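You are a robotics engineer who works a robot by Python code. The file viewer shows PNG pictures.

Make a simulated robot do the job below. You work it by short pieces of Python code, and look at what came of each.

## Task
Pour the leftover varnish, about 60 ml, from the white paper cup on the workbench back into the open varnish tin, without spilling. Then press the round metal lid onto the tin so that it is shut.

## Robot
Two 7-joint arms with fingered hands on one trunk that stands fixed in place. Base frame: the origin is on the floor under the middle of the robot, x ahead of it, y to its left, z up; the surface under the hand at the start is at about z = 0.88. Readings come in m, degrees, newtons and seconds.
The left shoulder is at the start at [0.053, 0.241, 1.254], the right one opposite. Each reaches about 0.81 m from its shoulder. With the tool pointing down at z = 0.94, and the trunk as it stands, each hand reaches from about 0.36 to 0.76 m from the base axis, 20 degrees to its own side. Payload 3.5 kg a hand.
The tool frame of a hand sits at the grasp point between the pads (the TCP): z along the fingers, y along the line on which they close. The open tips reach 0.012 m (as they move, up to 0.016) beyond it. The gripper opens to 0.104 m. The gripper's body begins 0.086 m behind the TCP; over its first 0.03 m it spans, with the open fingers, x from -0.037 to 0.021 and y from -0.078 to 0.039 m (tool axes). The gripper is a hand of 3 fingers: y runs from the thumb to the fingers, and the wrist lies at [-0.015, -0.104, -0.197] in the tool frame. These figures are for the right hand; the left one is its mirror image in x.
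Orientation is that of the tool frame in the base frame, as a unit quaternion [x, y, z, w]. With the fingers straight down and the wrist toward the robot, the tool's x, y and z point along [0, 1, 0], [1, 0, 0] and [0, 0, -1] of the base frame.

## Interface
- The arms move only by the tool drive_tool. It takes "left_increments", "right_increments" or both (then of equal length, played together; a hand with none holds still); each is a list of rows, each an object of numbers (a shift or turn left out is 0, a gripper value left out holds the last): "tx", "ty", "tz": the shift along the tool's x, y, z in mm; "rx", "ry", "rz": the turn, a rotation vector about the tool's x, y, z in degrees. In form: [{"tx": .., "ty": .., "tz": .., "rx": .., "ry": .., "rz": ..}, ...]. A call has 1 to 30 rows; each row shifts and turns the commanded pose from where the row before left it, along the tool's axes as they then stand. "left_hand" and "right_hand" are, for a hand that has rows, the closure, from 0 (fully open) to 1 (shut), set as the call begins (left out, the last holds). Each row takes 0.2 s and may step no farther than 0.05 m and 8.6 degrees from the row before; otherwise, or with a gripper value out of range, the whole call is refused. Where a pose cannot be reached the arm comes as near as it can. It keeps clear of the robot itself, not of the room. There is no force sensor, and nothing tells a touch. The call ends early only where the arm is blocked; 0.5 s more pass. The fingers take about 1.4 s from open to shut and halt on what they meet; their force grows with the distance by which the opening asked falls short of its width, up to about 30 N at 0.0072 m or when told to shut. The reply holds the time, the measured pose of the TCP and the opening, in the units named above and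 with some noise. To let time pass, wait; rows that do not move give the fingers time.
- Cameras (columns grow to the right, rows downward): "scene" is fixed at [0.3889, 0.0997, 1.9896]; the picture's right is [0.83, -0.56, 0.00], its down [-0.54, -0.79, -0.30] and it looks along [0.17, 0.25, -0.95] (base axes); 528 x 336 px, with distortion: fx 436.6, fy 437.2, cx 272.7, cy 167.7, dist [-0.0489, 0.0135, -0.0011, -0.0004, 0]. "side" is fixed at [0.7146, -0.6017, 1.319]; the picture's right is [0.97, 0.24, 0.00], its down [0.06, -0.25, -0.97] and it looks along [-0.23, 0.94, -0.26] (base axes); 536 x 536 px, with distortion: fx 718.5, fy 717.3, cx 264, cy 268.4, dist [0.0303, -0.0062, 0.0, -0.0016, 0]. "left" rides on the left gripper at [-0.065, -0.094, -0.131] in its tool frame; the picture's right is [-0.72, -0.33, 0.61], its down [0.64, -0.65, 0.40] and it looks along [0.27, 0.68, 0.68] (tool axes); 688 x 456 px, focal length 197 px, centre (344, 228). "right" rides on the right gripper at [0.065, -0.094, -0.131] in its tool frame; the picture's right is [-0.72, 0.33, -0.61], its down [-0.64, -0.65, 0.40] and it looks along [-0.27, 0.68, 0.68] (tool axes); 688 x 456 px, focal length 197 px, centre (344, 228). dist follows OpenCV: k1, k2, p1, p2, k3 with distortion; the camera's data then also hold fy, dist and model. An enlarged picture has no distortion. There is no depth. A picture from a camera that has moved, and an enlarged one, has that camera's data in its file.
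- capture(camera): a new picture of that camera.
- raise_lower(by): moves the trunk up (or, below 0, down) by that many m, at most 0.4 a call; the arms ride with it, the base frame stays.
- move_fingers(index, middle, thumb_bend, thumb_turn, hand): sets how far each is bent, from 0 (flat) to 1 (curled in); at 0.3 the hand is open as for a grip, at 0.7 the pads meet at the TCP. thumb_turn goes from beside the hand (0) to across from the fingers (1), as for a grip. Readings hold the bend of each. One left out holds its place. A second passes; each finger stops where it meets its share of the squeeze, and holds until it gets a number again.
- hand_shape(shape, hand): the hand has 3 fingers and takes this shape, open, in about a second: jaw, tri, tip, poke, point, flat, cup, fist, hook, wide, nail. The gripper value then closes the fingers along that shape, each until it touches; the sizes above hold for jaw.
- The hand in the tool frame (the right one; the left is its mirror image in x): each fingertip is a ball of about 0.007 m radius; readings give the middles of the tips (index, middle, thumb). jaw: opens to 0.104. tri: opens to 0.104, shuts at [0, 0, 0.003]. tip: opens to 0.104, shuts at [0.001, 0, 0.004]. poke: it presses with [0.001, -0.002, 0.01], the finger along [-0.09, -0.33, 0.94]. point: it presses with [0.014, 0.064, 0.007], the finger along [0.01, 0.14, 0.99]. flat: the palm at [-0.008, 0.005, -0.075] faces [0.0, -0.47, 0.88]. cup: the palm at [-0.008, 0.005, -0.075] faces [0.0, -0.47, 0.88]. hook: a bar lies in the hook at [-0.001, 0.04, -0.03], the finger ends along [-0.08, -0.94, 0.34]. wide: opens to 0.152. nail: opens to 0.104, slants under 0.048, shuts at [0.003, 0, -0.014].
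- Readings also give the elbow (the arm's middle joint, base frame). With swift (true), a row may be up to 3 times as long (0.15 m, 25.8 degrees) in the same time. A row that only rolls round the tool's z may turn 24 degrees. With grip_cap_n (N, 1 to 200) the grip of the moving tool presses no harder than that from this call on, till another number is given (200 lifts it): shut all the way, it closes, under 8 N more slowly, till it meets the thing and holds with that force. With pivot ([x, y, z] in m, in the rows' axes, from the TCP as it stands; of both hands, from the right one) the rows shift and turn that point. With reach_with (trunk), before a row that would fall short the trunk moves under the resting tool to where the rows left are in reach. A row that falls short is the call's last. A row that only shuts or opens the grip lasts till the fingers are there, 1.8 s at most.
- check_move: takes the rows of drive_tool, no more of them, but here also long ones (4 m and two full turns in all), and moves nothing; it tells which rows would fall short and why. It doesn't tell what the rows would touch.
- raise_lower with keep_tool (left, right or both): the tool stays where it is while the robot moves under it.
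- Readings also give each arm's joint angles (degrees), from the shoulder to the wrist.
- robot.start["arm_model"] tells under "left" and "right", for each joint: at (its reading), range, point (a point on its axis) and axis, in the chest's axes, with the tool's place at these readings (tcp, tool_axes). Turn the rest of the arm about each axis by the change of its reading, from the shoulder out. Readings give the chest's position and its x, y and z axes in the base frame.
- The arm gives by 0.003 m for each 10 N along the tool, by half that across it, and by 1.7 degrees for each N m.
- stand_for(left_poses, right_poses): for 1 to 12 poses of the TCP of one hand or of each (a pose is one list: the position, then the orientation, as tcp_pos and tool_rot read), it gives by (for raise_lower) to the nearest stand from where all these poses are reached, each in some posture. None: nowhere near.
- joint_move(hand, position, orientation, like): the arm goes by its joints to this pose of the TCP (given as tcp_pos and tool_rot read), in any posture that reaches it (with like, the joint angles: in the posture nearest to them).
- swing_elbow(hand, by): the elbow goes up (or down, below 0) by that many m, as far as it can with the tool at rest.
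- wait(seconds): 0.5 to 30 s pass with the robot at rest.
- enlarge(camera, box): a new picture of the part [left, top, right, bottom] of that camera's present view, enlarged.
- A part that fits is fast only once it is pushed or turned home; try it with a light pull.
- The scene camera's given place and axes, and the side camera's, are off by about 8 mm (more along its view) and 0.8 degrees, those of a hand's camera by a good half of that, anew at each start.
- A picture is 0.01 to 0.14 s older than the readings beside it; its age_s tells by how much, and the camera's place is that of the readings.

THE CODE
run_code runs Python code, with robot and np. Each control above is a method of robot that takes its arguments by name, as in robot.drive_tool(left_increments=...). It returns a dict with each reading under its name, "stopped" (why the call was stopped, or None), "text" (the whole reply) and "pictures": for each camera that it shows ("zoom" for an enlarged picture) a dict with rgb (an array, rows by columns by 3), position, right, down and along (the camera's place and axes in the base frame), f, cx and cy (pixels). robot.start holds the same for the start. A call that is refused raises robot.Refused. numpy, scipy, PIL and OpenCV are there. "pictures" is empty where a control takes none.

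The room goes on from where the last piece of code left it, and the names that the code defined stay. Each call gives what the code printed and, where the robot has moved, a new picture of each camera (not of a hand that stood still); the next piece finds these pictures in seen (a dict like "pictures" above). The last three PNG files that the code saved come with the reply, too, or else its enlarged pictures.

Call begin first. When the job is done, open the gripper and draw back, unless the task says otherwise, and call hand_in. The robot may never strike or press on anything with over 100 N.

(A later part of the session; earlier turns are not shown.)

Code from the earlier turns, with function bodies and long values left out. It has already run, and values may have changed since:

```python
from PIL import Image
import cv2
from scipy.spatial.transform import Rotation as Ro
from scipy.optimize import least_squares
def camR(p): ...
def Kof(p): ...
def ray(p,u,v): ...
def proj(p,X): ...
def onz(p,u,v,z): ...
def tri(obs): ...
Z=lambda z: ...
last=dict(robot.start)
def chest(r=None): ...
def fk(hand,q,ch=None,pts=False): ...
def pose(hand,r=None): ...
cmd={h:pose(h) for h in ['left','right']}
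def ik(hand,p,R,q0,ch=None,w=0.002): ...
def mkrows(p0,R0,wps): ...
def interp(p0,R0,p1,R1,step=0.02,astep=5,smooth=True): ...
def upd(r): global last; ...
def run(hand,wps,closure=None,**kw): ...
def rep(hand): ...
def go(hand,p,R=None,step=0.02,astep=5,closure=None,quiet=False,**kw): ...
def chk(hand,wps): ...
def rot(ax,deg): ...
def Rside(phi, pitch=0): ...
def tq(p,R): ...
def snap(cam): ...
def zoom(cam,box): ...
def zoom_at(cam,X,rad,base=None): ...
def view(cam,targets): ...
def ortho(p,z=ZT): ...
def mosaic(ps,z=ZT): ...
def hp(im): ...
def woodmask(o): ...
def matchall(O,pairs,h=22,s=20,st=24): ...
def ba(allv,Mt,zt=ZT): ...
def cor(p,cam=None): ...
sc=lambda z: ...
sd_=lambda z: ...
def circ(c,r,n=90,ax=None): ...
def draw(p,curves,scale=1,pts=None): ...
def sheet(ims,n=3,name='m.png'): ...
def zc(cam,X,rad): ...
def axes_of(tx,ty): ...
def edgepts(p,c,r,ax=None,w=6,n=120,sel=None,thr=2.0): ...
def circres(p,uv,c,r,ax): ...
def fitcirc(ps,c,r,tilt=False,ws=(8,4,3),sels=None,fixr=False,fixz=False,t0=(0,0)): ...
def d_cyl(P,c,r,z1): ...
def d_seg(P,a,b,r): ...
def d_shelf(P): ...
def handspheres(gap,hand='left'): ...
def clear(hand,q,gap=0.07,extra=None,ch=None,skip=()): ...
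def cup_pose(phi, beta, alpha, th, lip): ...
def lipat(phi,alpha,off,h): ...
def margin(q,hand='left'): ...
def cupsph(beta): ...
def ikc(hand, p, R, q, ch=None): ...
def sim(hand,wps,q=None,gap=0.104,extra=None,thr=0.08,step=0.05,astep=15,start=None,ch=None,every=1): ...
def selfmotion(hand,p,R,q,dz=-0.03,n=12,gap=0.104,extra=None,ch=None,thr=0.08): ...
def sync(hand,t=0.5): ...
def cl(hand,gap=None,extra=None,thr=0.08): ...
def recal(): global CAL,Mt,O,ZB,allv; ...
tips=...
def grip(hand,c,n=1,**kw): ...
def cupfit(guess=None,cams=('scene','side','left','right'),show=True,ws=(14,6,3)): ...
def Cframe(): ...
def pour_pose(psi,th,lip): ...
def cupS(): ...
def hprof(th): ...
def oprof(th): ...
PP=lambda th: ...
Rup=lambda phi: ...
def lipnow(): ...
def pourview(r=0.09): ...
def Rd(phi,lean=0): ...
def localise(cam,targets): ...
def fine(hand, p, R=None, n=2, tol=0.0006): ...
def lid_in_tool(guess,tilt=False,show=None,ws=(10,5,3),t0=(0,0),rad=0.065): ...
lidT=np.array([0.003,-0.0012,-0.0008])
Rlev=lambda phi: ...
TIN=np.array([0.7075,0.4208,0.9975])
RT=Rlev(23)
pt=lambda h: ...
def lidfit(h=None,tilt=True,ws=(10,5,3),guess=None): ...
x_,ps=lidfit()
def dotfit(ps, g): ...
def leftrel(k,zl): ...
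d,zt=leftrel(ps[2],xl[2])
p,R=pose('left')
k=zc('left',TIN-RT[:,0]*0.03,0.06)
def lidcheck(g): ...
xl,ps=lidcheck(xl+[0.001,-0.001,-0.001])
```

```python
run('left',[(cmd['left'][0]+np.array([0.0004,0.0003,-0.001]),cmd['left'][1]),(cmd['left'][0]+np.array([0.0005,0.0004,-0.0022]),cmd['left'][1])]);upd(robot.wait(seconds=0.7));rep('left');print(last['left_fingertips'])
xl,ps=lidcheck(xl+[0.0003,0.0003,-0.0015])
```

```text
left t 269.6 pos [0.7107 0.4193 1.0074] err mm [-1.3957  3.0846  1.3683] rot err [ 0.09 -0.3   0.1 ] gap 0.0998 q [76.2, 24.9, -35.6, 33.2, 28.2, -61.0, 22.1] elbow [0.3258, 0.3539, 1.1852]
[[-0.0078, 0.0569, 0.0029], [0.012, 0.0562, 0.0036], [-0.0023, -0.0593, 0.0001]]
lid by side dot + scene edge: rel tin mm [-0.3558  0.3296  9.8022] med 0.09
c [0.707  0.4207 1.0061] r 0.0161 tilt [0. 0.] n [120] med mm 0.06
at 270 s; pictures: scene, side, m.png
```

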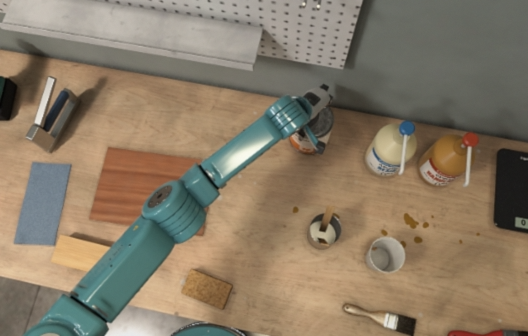

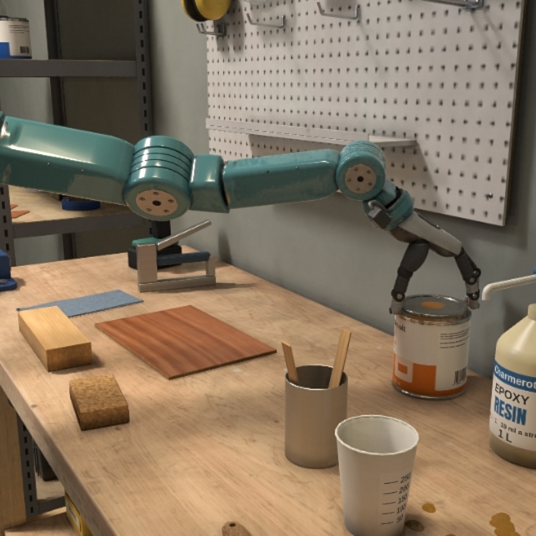

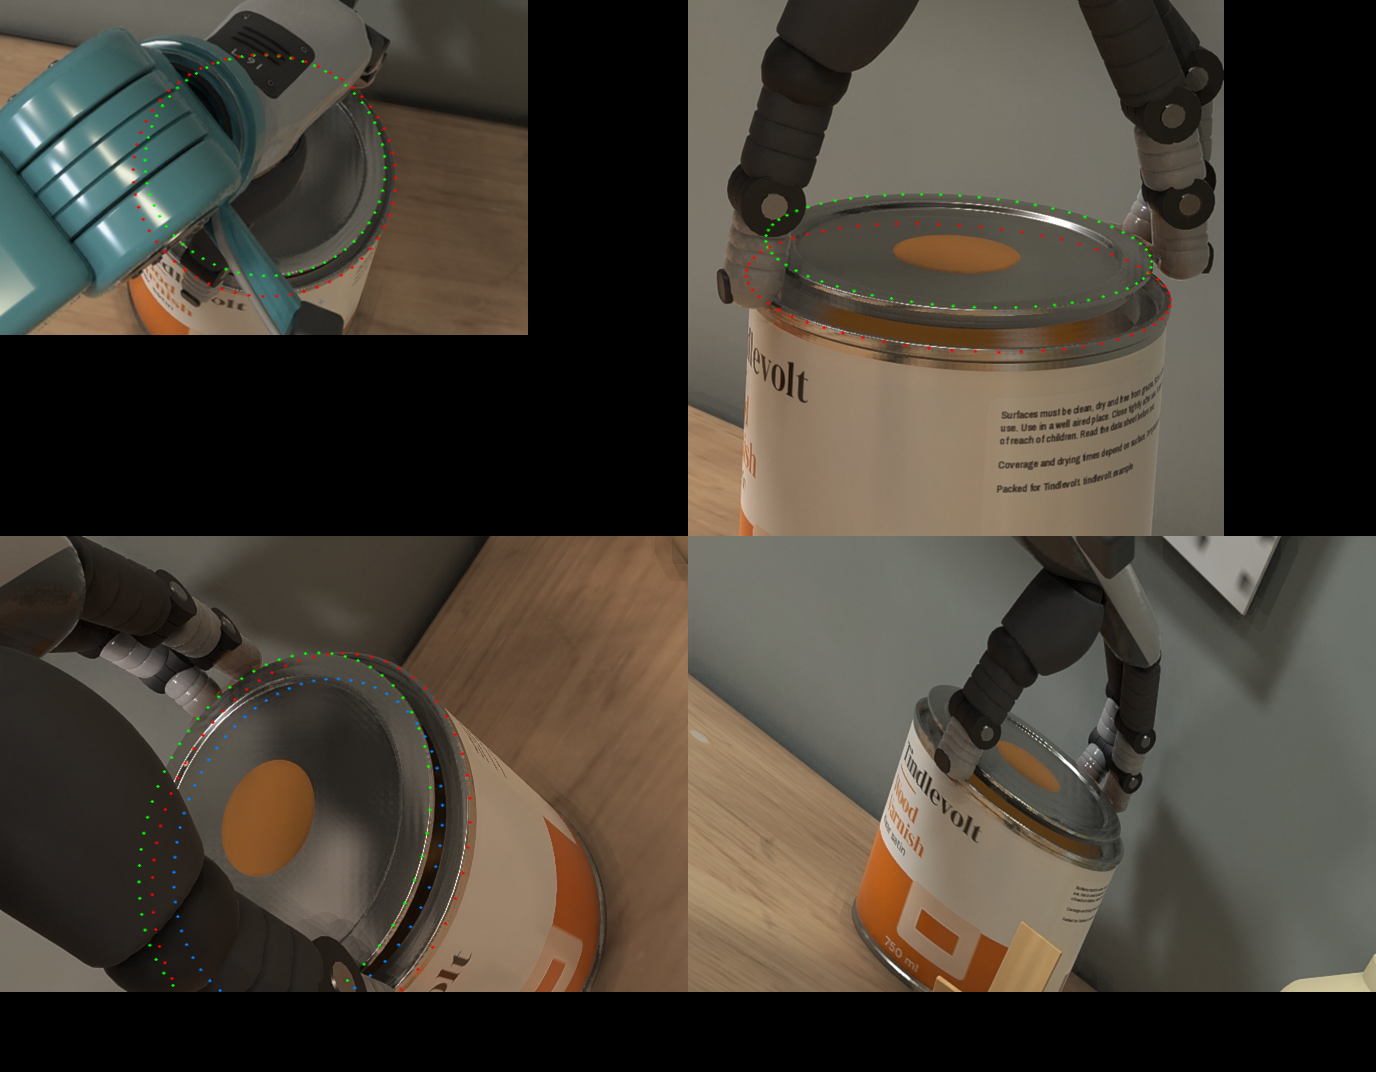

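```python
grip('left',0.27,n=4);upd(robot.wait(seconds=0.7));rep('left')
go('left',cmd['left'][0]+[0,0,0.012],step=0.004);upd(robot.wait(seconds=0.5))
g=TIN+[0,0,0.003]
ps=[zc('scene',g,0.06),zc('side',g,0.06),zc('left',g,0.065),zc('right',g,0.06)]
xl=dotfit(ps,g)
sheet([p['rgb'] for p in ps],2)
```

```text
gap 0.1085 bend [0.3, 0.28, 0.38, 0.97] tips [[-0.0064, 0.0578, 0.0035], [0.0103, 0.0628, 0.0019], [0.0002, -0.0627, -0.0001]] None
left t 272.1 pos [0.7107 0.4192 1.0075] err mm [-1.3957  2.9846  1.4683] rot err [ 0.09 -0.3   0.1 ] gap 0.1085 q [76.3, 24.9, -35.6, 33.2, 28.2, -61.0, 22.1] elbow [0.3272, 0.3534, 1.1879]
left t 273.3 pos [0.7119 0.4172 1.0193] err mm [-0.1957  0.9846  1.2683] rot err [-0.04 -0.49  0.09] gap 0.1085 q [77.4, 25.0, -35.5, 33.6, 28.2, -62.4, 21.9] elbow [0.3241, 0.3557, 1.1907]
lid by side dot + scene edge: rel tin mm [-0.5248  0.0313  4.2126] med 0.06
at 274 s; pictures: scene, left, side, m.png
```

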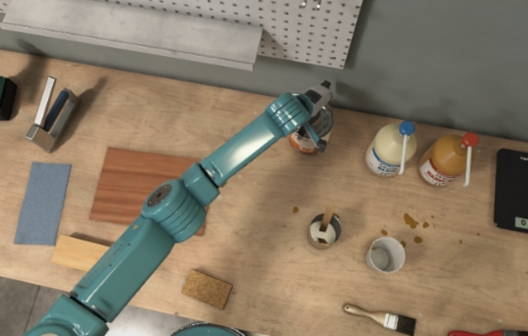

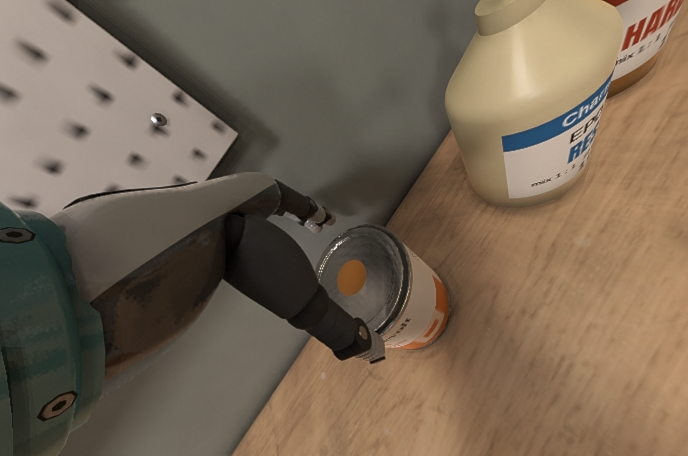

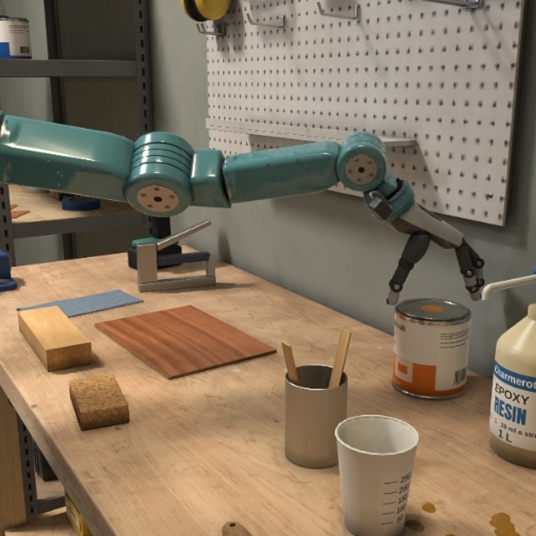

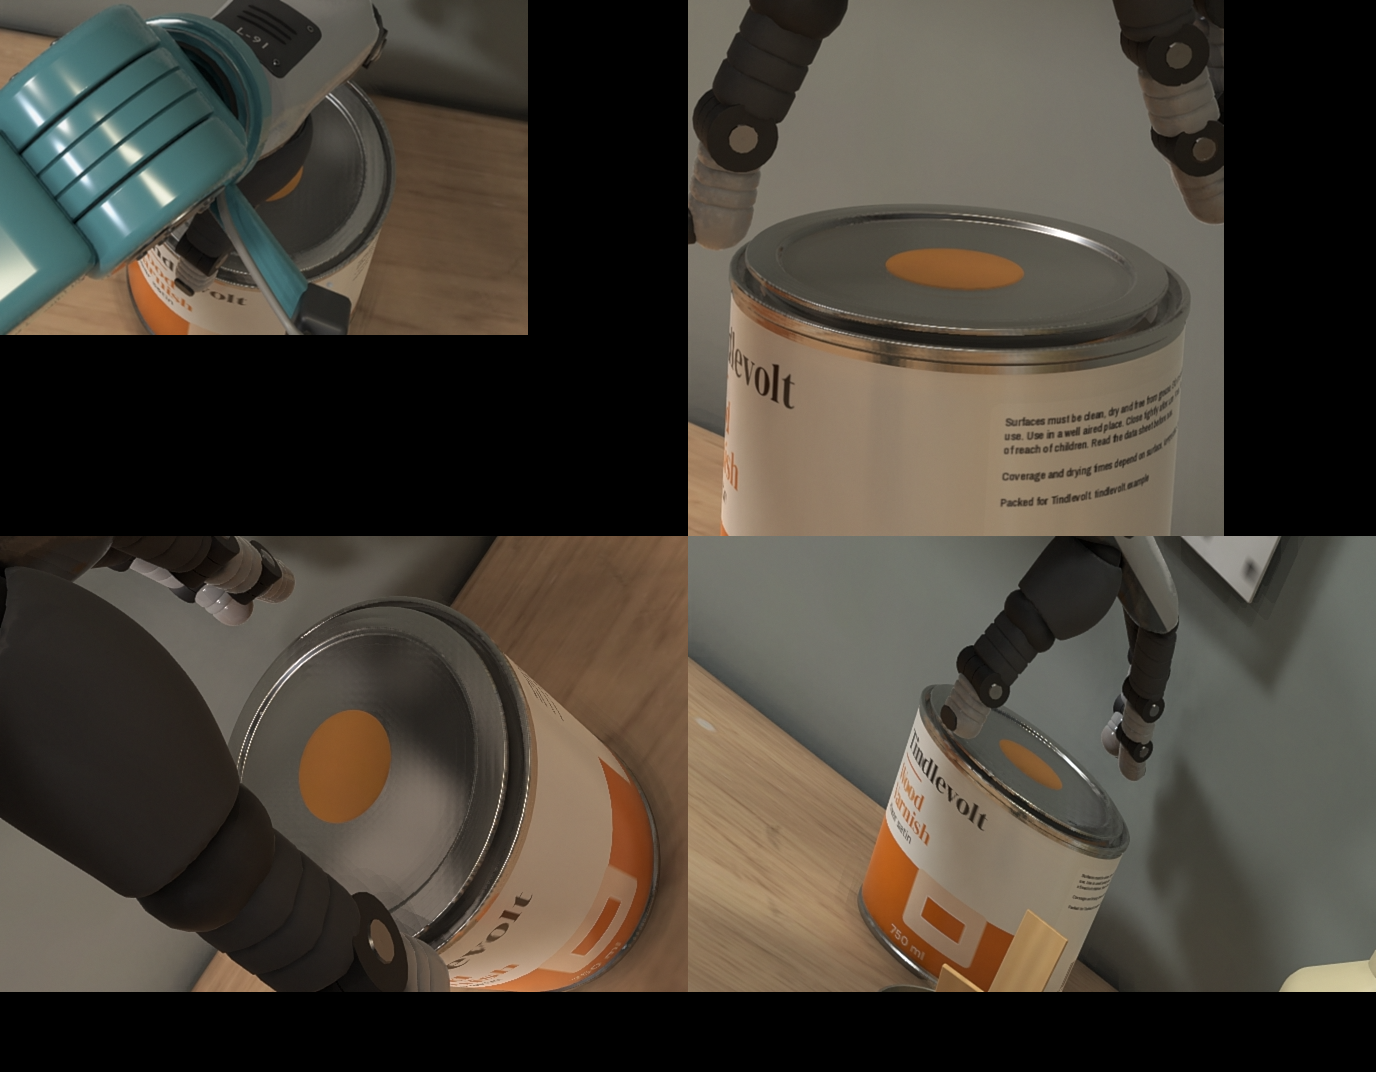

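```python
go('left',cmd['left'][0]+[0,0,0.018],step=0.006)
upd(robot.hand_shape(shape='jaw',hand='left'));grip('left',1.0,grip_cap_n=30);upd(robot.wait(seconds=0.7));print(last['left_fingertips'],last['left_bend'])
RP=Rd(23)
tc=np.array(last['left_fingertips']).mean(0);print(tc)
pc=np.array([TIN[0],TIN[1],0])-RP@np.array([tc[0],tc[1],0])+[0,0,1.018]
go('left',pc,RP,step=0.005);fine('left',pc,RP,n=1);rep('left')
def lidz_(g=None):
    k=zc('side',TIN+[0,0,0.005],0.06);return k
k=lidz_();k2=zc('left',TIN,0.065)
sheet([draw(k,[tips('left'),circ(TIN,0.054,40)]),k2['rgb']],2)
```

```text
left t 275.1 pos [0.7112 0.4175 1.0374] err mm [-0.8957  1.2846  1.3683] rot err [-0.04 -0.49  0.09] gap 0.1086 q [78.3, 25.6, -35.2, 35.9, 28.1, -65.3, 22.1] elbow [0.327, 0.3554, 1.1969]
gap 0.0003 bend [0.7, 0.71, 0.7, 1.0] tips [[-0.0043, 0.0011, 0.0038], [0.0113, 0.0031, 0.0032], [0.0002, -0.0071, 0.0032]] None
[[-0.0057, -0.0002, 0.0032], [0.006, 0.0022, 0.0014], [0.0006, -0.0053, 0.0014]] [0.71, 0.71, 0.72, 1.0]
[ 0.0003 -0.0011  0.002 ]
left t 282.3 pos [0.708  0.4221 1.0187] err mm [-0.6298  1.1463  0.7   ] rot err [-0.13 -0.19  0.26] gap 0.0003 q [78.7, 24.5, -34.8, 30.6, 28.7, -62.9, 20.1] elbow [0.3296, 0.3506, 1.1953]
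fine: off mm [-0.2298  1.3463  0.2   ]
left t 283.9 pos [0.7084 0.4223 1.0182] err mm [-0.7595  2.5927  1.    ] rot err [-0.13 -0.19  0.26] gap 0.0003 q [79.3, 23.9, -35.0, 29.1, 28.7, -62.4, 19.4] elbow [0.3325, 0.348, 1.1991]
at 284 s; pictures: scene, left, side, m.png
```

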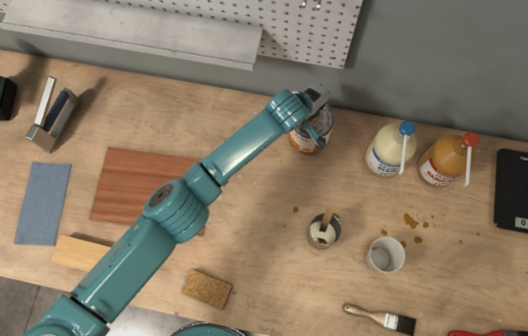

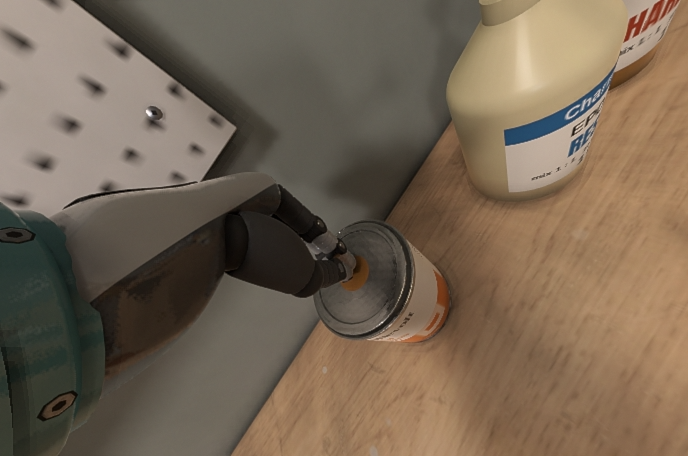

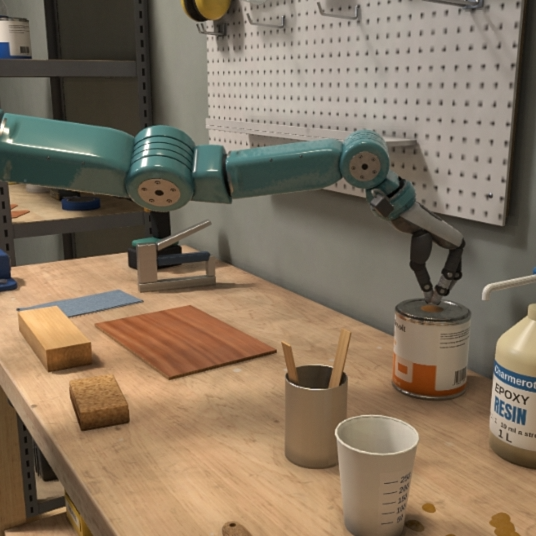

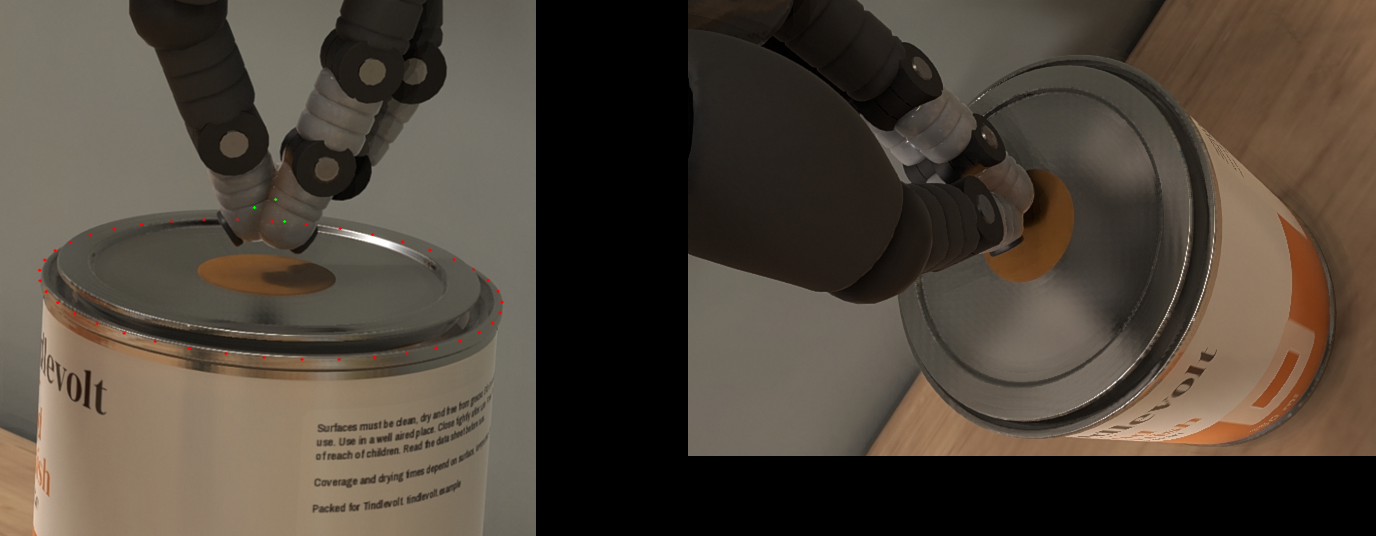

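```python
def lidheight(k,z0=0.002,cxy=None):
    c=TIN[:2] if cxy is None else cxy
    hsv=cv2.cvtColor(k['rgb'],cv2.COLOR_RGB2HSV);m=(hsv[...,0]>7)&(hsv[...,0]<20)&(hsv[...,1]>125)
    u,v=proj(k,np.r_[c,TIN[2]+z0])[0];yy,xx=np.nonzero(m);s=(abs(xx-u)<80)&(abs(yy-v)<45);xx,yy=xx[s],yy[s]
    cols=[x for x in np.unique(xx) if abs(x-u)>25 and abs(x-u)<58]
    uv=np.array([[x+0.5,yy[xx==x].max()+1.0] for x in cols])
    s=least_squares(lambda z:circres(k,uv,np.r_[c,z[0]],0.0161,None),[TIN[2]+z0],loss='cauchy',f_scale=0.2,x_scale=0.001)
    return (s.x[0]+0.0014-TIN[2])*1000
print('start',lidheight(k))
base_err=pose('left')[0][2]-cmd['left'][0][2]
def press(dz,n=2):
    p0,R0=cmd['left'];r=run('left',[(p0-[0,0,dz*(i+1)/n],R0) for i in range(n)]);p,R=pose('left')
    k=lidz_();F=(p[2]-cmd['left'][0][2]-base_err)/0.0003
    print('cmd z %.4f pos'%cmd['left'][0][2],p,'F~%.0f N'%F,'rot',np.degrees(Ro.from_matrix(R@R0.T).as_rotvec()).round(1),'lid mm %.2f'%lidheight(k),'tips z',[t[2] for t in last['left_fingertips']],'y',[t[1] for t in last['left_fingertips']],r['stopped'])
    return F,k,r
fr=[]
for i in range(7):
    F,k,r=press(0.003);fr.append(k['rgb'])
    if F>38 or r['stopped']:break
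sheet([fr[0],fr[-1]],2)
```

```text
start 4.277250405471555
cmd z 1.0142 pos [0.7087 0.4215 1.0132] F~-7 N rot [ 0.  -0.2  0.3] lid mm 4.24 tips z [0.0032, 0.0014, 0.0014] y [-0.0002, 0.0022, -0.0053] None
cmd z 1.0112 pos [0.7081 0.4207 1.0115] F~-2 N rot [-0.1 -0.2  0.3] lid mm 4.21 tips z [0.0032, 0.0014, 0.0014] y [-0.0002, 0.0022, -0.0053] None
cmd z 1.0082 pos [0.708  0.4206 1.0113] F~7 N rot [-0.1 -0.3  0.3] lid mm 4.19 tips z [0.0033, 0.0014, 0.0014] y [0.0013, 0.0022, -0.0053] None
cmd z 1.0052 pos [0.7103 0.422  1.0114] F~17 N rot [-0.  -0.7  0.3] lid mm 3.97 tips z [0.0036, 0.0014, 0.0014] y [0.0003, 0.0022, -0.0053] None
cmd z 1.0022 pos [0.7108 0.422  1.0113] F~27 N rot [-0.1 -0.8  0.3] lid mm 3.83 tips z [0.0036, 0.0014, 0.0014] y [0.0003, 0.0022, -0.0053] None
cmd z 0.9992 pos [0.7108 0.4219 1.0113] F~37 N rot [-0.2 -0.9  0.1] lid mm 3.83 tips z [0.0036, 0.0014, 0.0014] y [0.0003, 0.0022, -0.0053] None
cmd z 0.9962 pos [0.7108 0.4218 1.0113] F~47 N rot [-0.1 -1.   0.1] lid mm 3.81 tips z [0.0036, 0.0014, 0.0014] y [0.0003, 0.0022, -0.0053] None
at 288 s; pictures: scene, left, side, m.png
```

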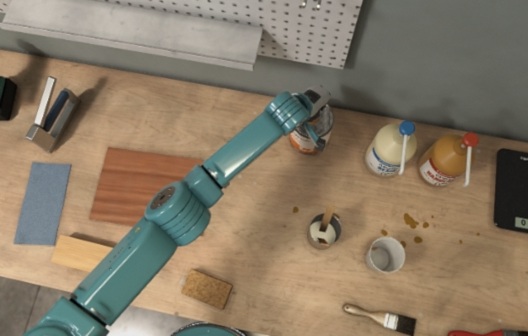

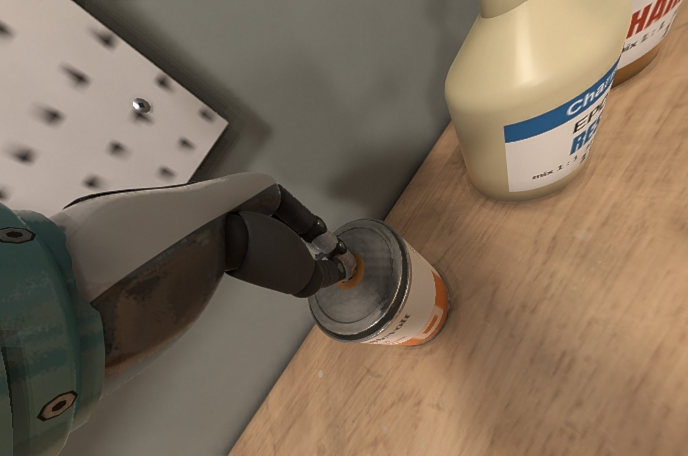

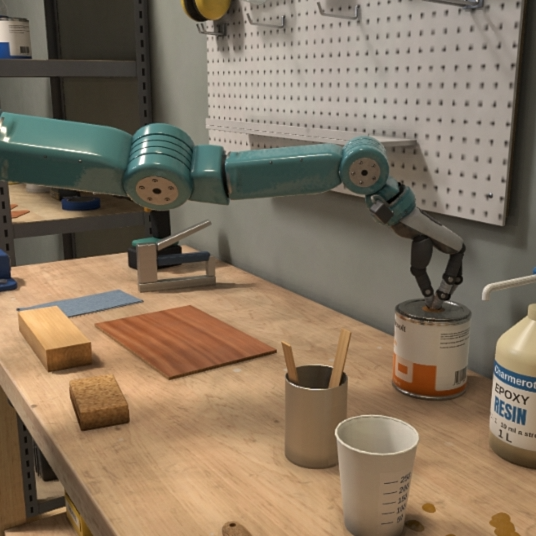

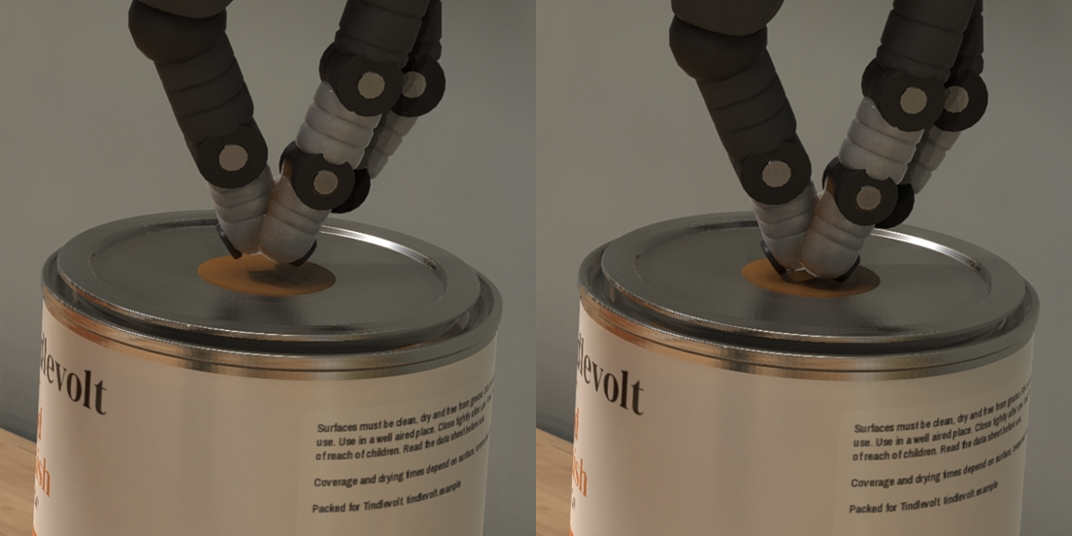

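```python
go('left',cmd['left'][0]+[0,0,0.022],step=0.004);upd(robot.wait(seconds=0.5));rep('left')
def lidtin(show=True,z=0.004):
    g=TIN+[0,0,z];p,R=pose('left')
    ps=[zc('scene',g,0.055),zc('side',g,0.058),zc('left',g,0.068),zc('right',g,0.06)]
    k=ps[2];vis=lambda X,uv:(R.T@(X-p))[0]<0.0 or (R.T@(X-p))[1]<-0.02
    if show:sheet([ps[0]['rgb'],draw(ps[1],[circ(g,0.049,40),circ(TIN,0.054,40)]),ps[2]['rgb'],ps[3]['rgb']],2)
    return ps
ps=lidtin()
xl=dotfit(ps,TIN+[0.001,0,0.004])
```

```text
left t 290.5 pos [0.709  0.4226 1.0184] err mm [-0.1595  2.8927  0.2   ] rot err [-0.19 -0.29  0.51] gap 0.0003 q [79.4, 23.8, -34.5, 28.8, 28.4, -62.3, 19.1] elbow [0.3298, 0.3482, 1.2002]
left t 291.0 pos [0.7092 0.4224 1.0186] err mm [0.0405 2.6927 0.4   ] rot err [-0.09 -0.35  0.26] gap 0.0003 q [79.5, 23.8, -34.5, 28.8, 28.4, -62.3, 19.1] elbow [0.3334, 0.3453, 1.1992]
lid by side dot + scene edge: rel tin mm [ 0.4118 -0.2634  4.7221] med 0.06
at 291 s; pictures: scene, left, side, m.png
```

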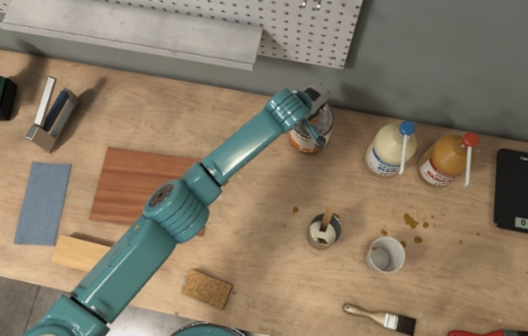

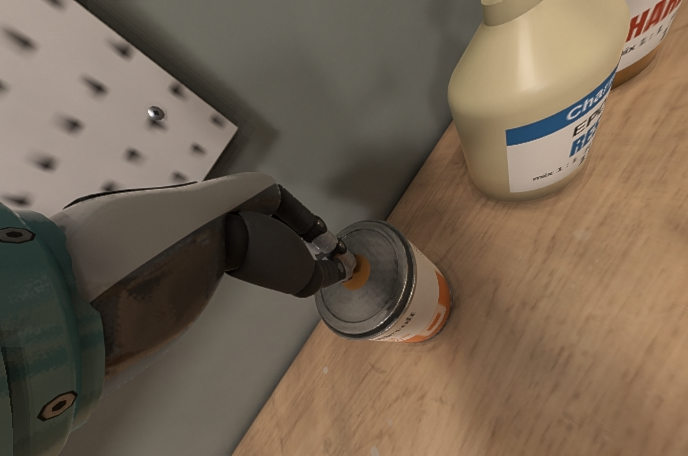

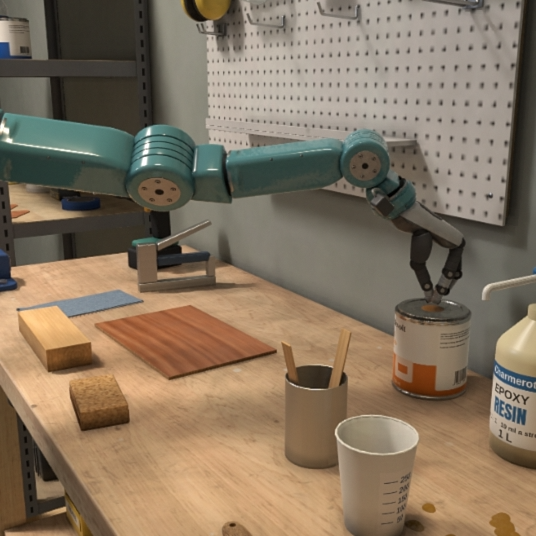

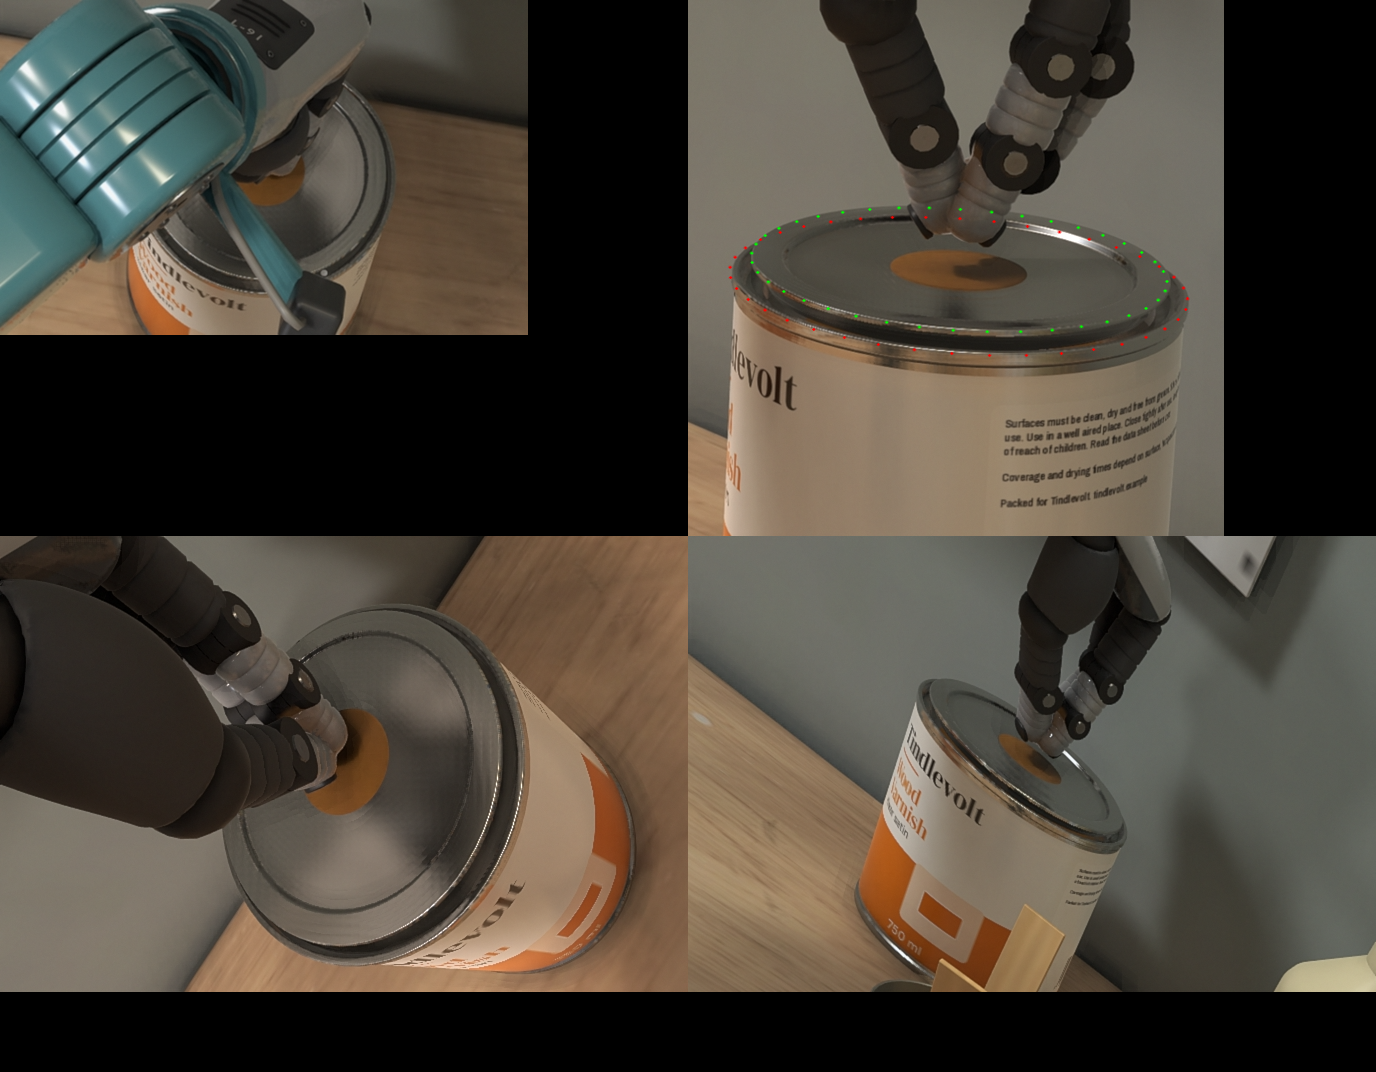

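```python
base_err=0.0003
go('left',cmd['left'][0]+[-0.001,-0.0005,-0.007],step=0.003)
fr=[]
for dz in (0.004,0.004,0.004,0.003,0.0025,0.002):
    run('left',[(cmd['left'][0]+[-0.0002,0,0],cmd['left'][1])]) if dz>0.0035 else None
    F,k,r=press(dz);fr.append(k['rgb'])
    if F>62 or r['stopped']:break
upd(robot.wait(seconds=1));rep('left');k=lidz_();print(lidheight(k))
sheet([fr[0],k['rgb']],2)
```

```text
left t 292.1 pos [0.7074 0.4211 1.0116] err mm [-0.7595  1.8927  0.4   ] rot err [-0.09 -0.35  0.26] gap 0.0003 q [78.6, 23.8, -34.5, 29.2, 28.2, -61.9, 19.5] elbow [0.3316, 0.3488, 1.1965]
cmd z 1.0072 pos [0.7072 0.4211 1.0115] F~13 N rot [ 0.  -0.4  0.3] lid mm 4.72 tips z [0.003, 0.0032, 0.0023] y [0.0015, 0.0014, -0.0043] None
cmd z 1.0032 pos [0.707  0.421  1.0114] F~26 N rot [ 0.  -0.6  0.1] lid mm 4.71 tips z [0.003, 0.0029, 0.0023] y [0.0015, 0.0037, -0.0043] None
cmd z 0.9992 pos [0.707  0.4209 1.0113] F~39 N rot [-0.1 -0.9  0.3] lid mm 4.69 tips z [0.003, 0.0029, 0.0023] y [0.0015, 0.0037, -0.0043] None
cmd z 0.9962 pos [0.707  0.4207 1.0113] F~49 N rot [-0.  -1.1  0.3] lid mm 4.68 tips z [0.003, 0.0029, 0.0023] y [0.0015, 0.0037, -0.0043] None
cmd z 0.9937 pos [0.7074 0.4192 1.0121] F~60 N rot [-0.  -1.1  0.3] lid mm 4.69 tips z [0.0031, 0.0029, 0.0026] y [0.0005, 0.0037, -0.004] None
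cmd z 0.9917 pos [0.7075 0.4191 1.012 ] F~67 N rot [-0.  -1.1  0.1] lid mm 4.69 tips z [0.0031, 0.0029, 0.0026] y [0.0005, 0.0037, -0.004] None
left t 297.9 pos [0.7075 0.4191 1.012 ] err mm [-0.0595 -0.1073 20.3   ] rot err [-0.03 -1.08  0.1 ] gap 0.0003 q [78.5, 23.5, -34.1, 28.2, 28.2, -60.4, 19.1] elbow [0.3301, 0.3471, 1.1955]
4.68419666837705
at 298 s; pictures: scene, right, left, side, m.png
```

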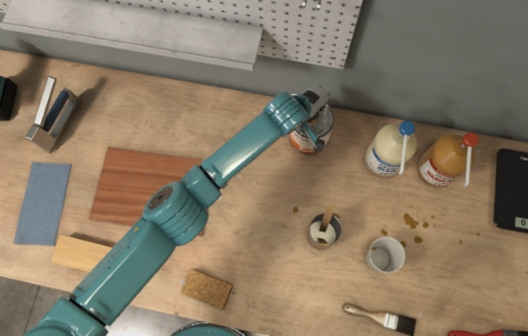

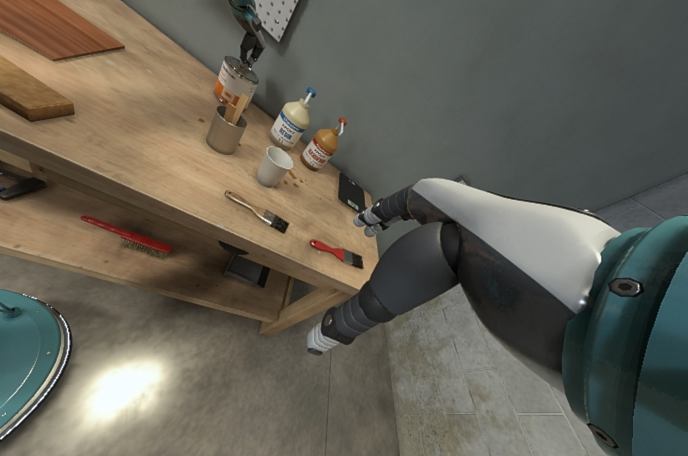

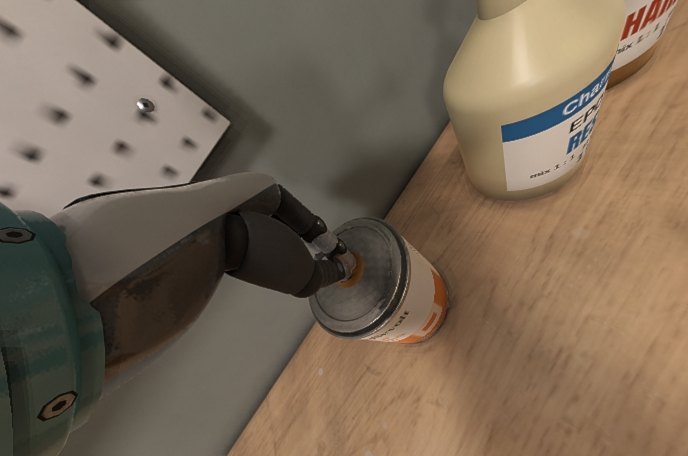

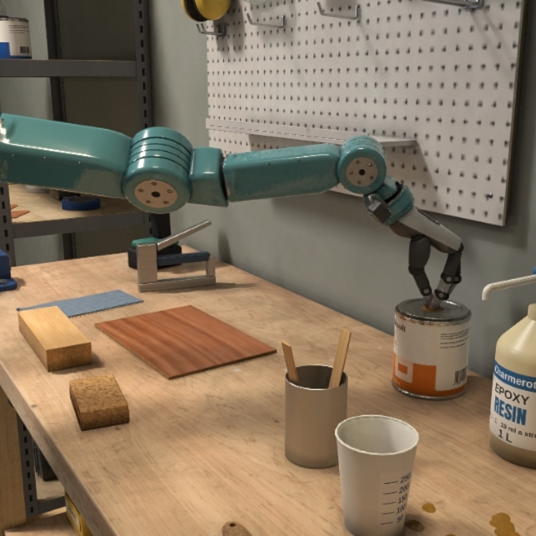

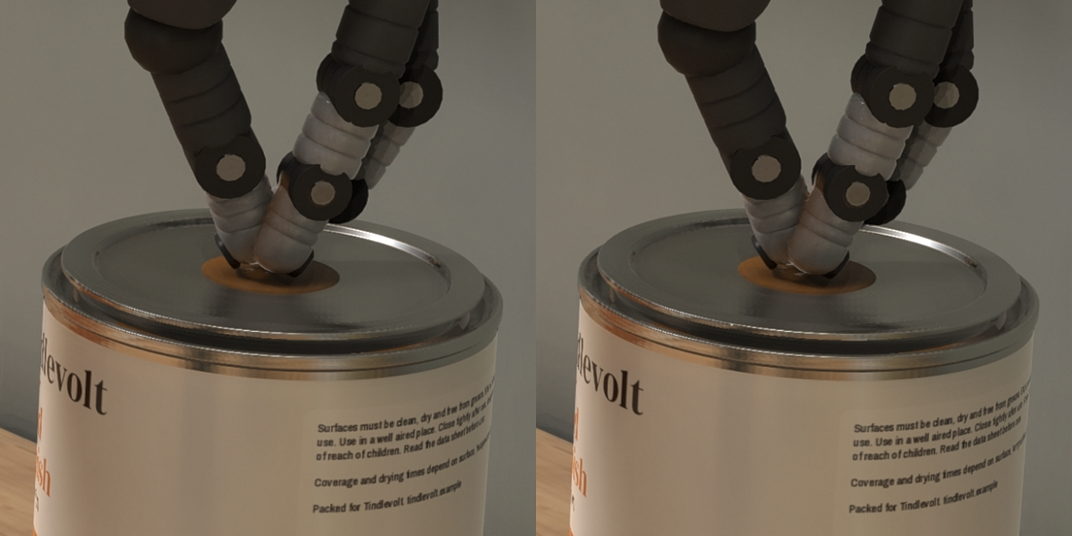

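```python
loaded=dict(last);print(last['chest position'],last['chest axes'],last['right_tcp_pos'],last['left_joint angles'],last['trunk travel left (down, up)'])
cl_loaded=(cmd['left'][0].copy(),cmd['left'][1].copy())
go('left',cmd['left'][0]+[0,0,0.0265],step=0.004);upd(robot.wait(seconds=0.7));rep('left')
print(last['chest position'],last['chest axes'],last['right_tcp_pos'],last['left_joint angles'],last['trunk travel left (down, up)'])
q=np.array(last['left_joint angles']);p,R,P=fk('left',q,pts=True)
J=np.array([(fk('left',q+np.eye(7)[i]*0.01)[0]-p)/np.radians(0.01) for i in range(7)]).T;print(J)
qc,e,a=ik('left',p-[0,0,0.0265],R,q,w=0.01);print('cmd q',qc.round(1),'loaded-cmd',(np.array(loaded['left_joint angles'])-qc).round(2))
k=lidz_();print(lidheight(k))
```

```text
[0.0304, -0.0016, 1.2564] [[0.9961, 0.0001, -0.0878], [0.0, 1.0, 0.0014], [0.0878, -0.0014, 0.9961]] [0.3984, -0.3019, 1.1992] [78.5, 23.5, -34.1, 28.2, 28.2, -60.4, 19.1] [-0.35, 0.404]
left t 300.2 pos [0.7062 0.4212 1.0196] err mm [-1.3595  1.9927  1.4   ] rot err [-0.13 -0.19  0.26] gap 0.0003 q [78.4, 24.4, -34.0, 31.3, 27.9, -63.5, 19.8] elbow [0.3272, 0.3532, 1.1954]
left t 300.9 pos [0.706  0.4215 1.0193] err mm [-1.5595  2.2927  1.1   ] rot err [-0.13 -0.19  0.26] gap 0.0003 q [78.4, 24.4, -34.0, 31.3, 27.9, -63.5, 19.8] elbow [0.3272, 0.3532, 1.1954]
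[0.033, -0.0005, 1.2565] [[0.9959, 0.0, -0.0908], [0.0, 1.0, 0.0], [0.0908, 0.0, 0.9959]] [0.4008, -0.3005, 1.1989] [78.4, 24.4, -34.0, 31.3, 27.9, -63.5, 19.8] [-0.35, 0.404]
[[ 0.2349 -0.1731  0.0494  0.1779  0.0216  0.1969  0.0248]
 [ 0.      0.6942 -0.0324 -0.2105 -0.2095  0.0024 -0.0278]
 [ 0.6543  0.0523  0.1128  0.2973 -0.018   0.1027  0.009 ]]
cmd q [ 76.8  23.5 -34.1  28.5  27.8 -59.6  19.7] loaded-cmd [ 1.68 -0.   -0.04 -0.33  0.4  -0.77 -0.57]
4.77428502819599
at 301 s; pictures: scene, right, left, side, 740_zoom.png
```

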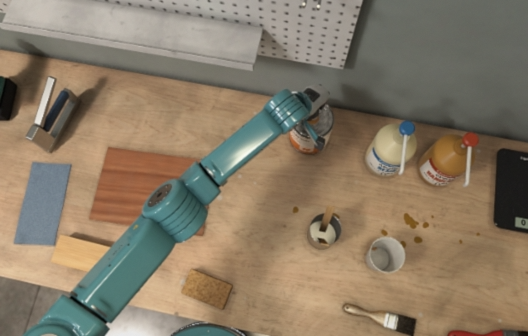

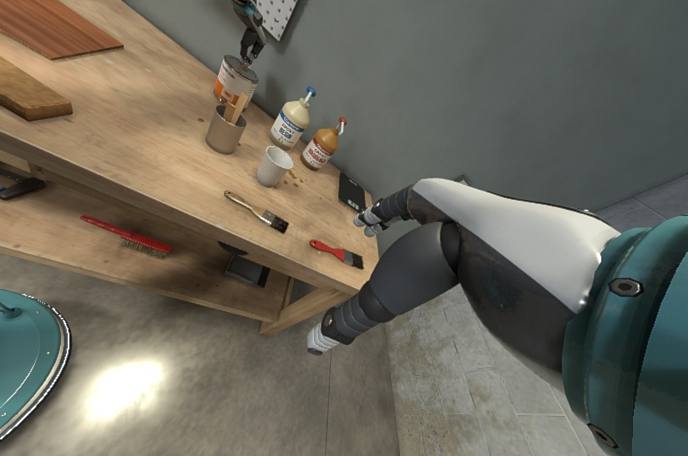

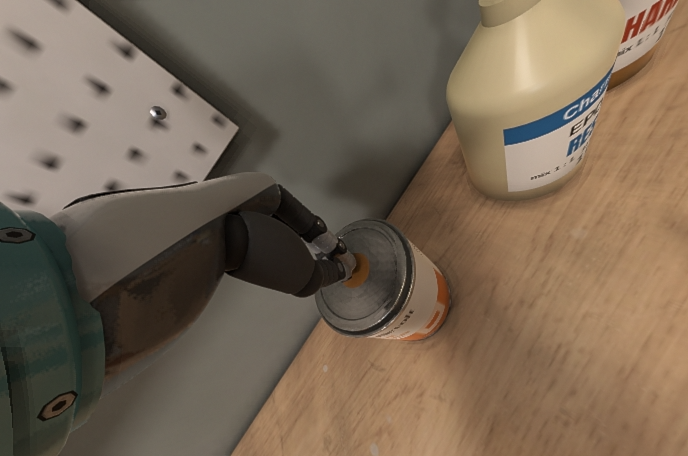

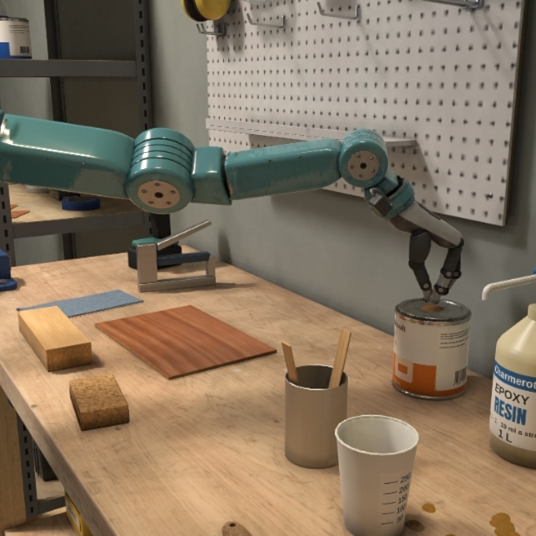

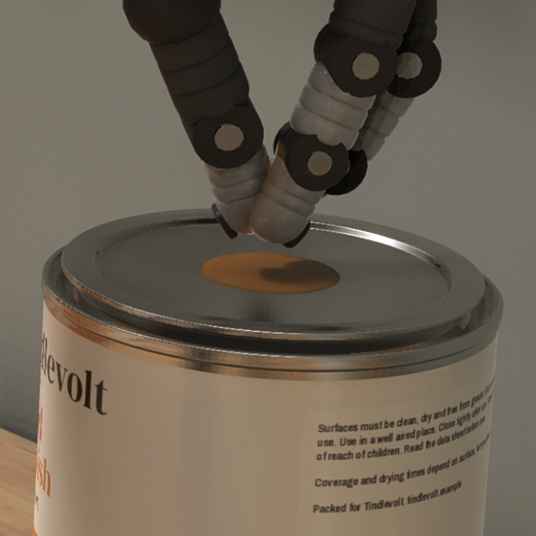

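```python
go('left',[0.69,0.415,1.045],RP,step=0.01);go('left',[0.59,0.40,1.04],RP,step=0.015);upd(robot.wait(seconds=0.7))
g=TIN+[0,0,0.0045]
ps=[zc('scene',g,0.05),zc('side',g,0.057),zc('left',g,0.055),zc('right',g,0.055)]
xd=fitcirc(ps[:2],g-[0,0,0.0014],0.0161,ws=(6,3),fixr=True,tilt=True)
print((xd[:3]-TIN)*1000)
Image.fromarray(np.hstack([cv2.resize(ps[0]['rgb'][20:320,110:420],None,fx=2.3,fy=2.3,interpolation=cv2.INTER_CUBIC)[:690],cv2.resize(ps[1]['rgb'][130:430],None,fx=2.3,fy=2.3,interpolation=cv2.INTER_CUBIC)[:690]])).save('m.png')
```

```text
left t 302.3 pos [0.6881 0.4171 1.0454] err mm [-1.9  2.1  0.4] rot err [0.16 0.03 0.  ] gap 0.0003 q [75.0, 30.1, -35.8, 47.2, 30.5, -72.5, 25.0] elbow [0.3148, 0.3778, 1.1816]
left t 304.8 pos [0.5896 0.4011 1.0406] err mm [-0.4  1.1  0.6] rot err [ 0.13 -0.22  0.  ] gap 0.0003 q [55.0, 45.6, -29.6, 89.2, 34.2, -87.5, 39.6] elbow [0.2394, 0.4452, 1.1317]
c [0.7081 0.4211 1.0007] r 0.0161 tilt [0.15 0.03] n [120, 120] med mm 0.06
[0.5521 0.2967 3.1993]
at 306 s; pictures: scene, left, side, m.png
```

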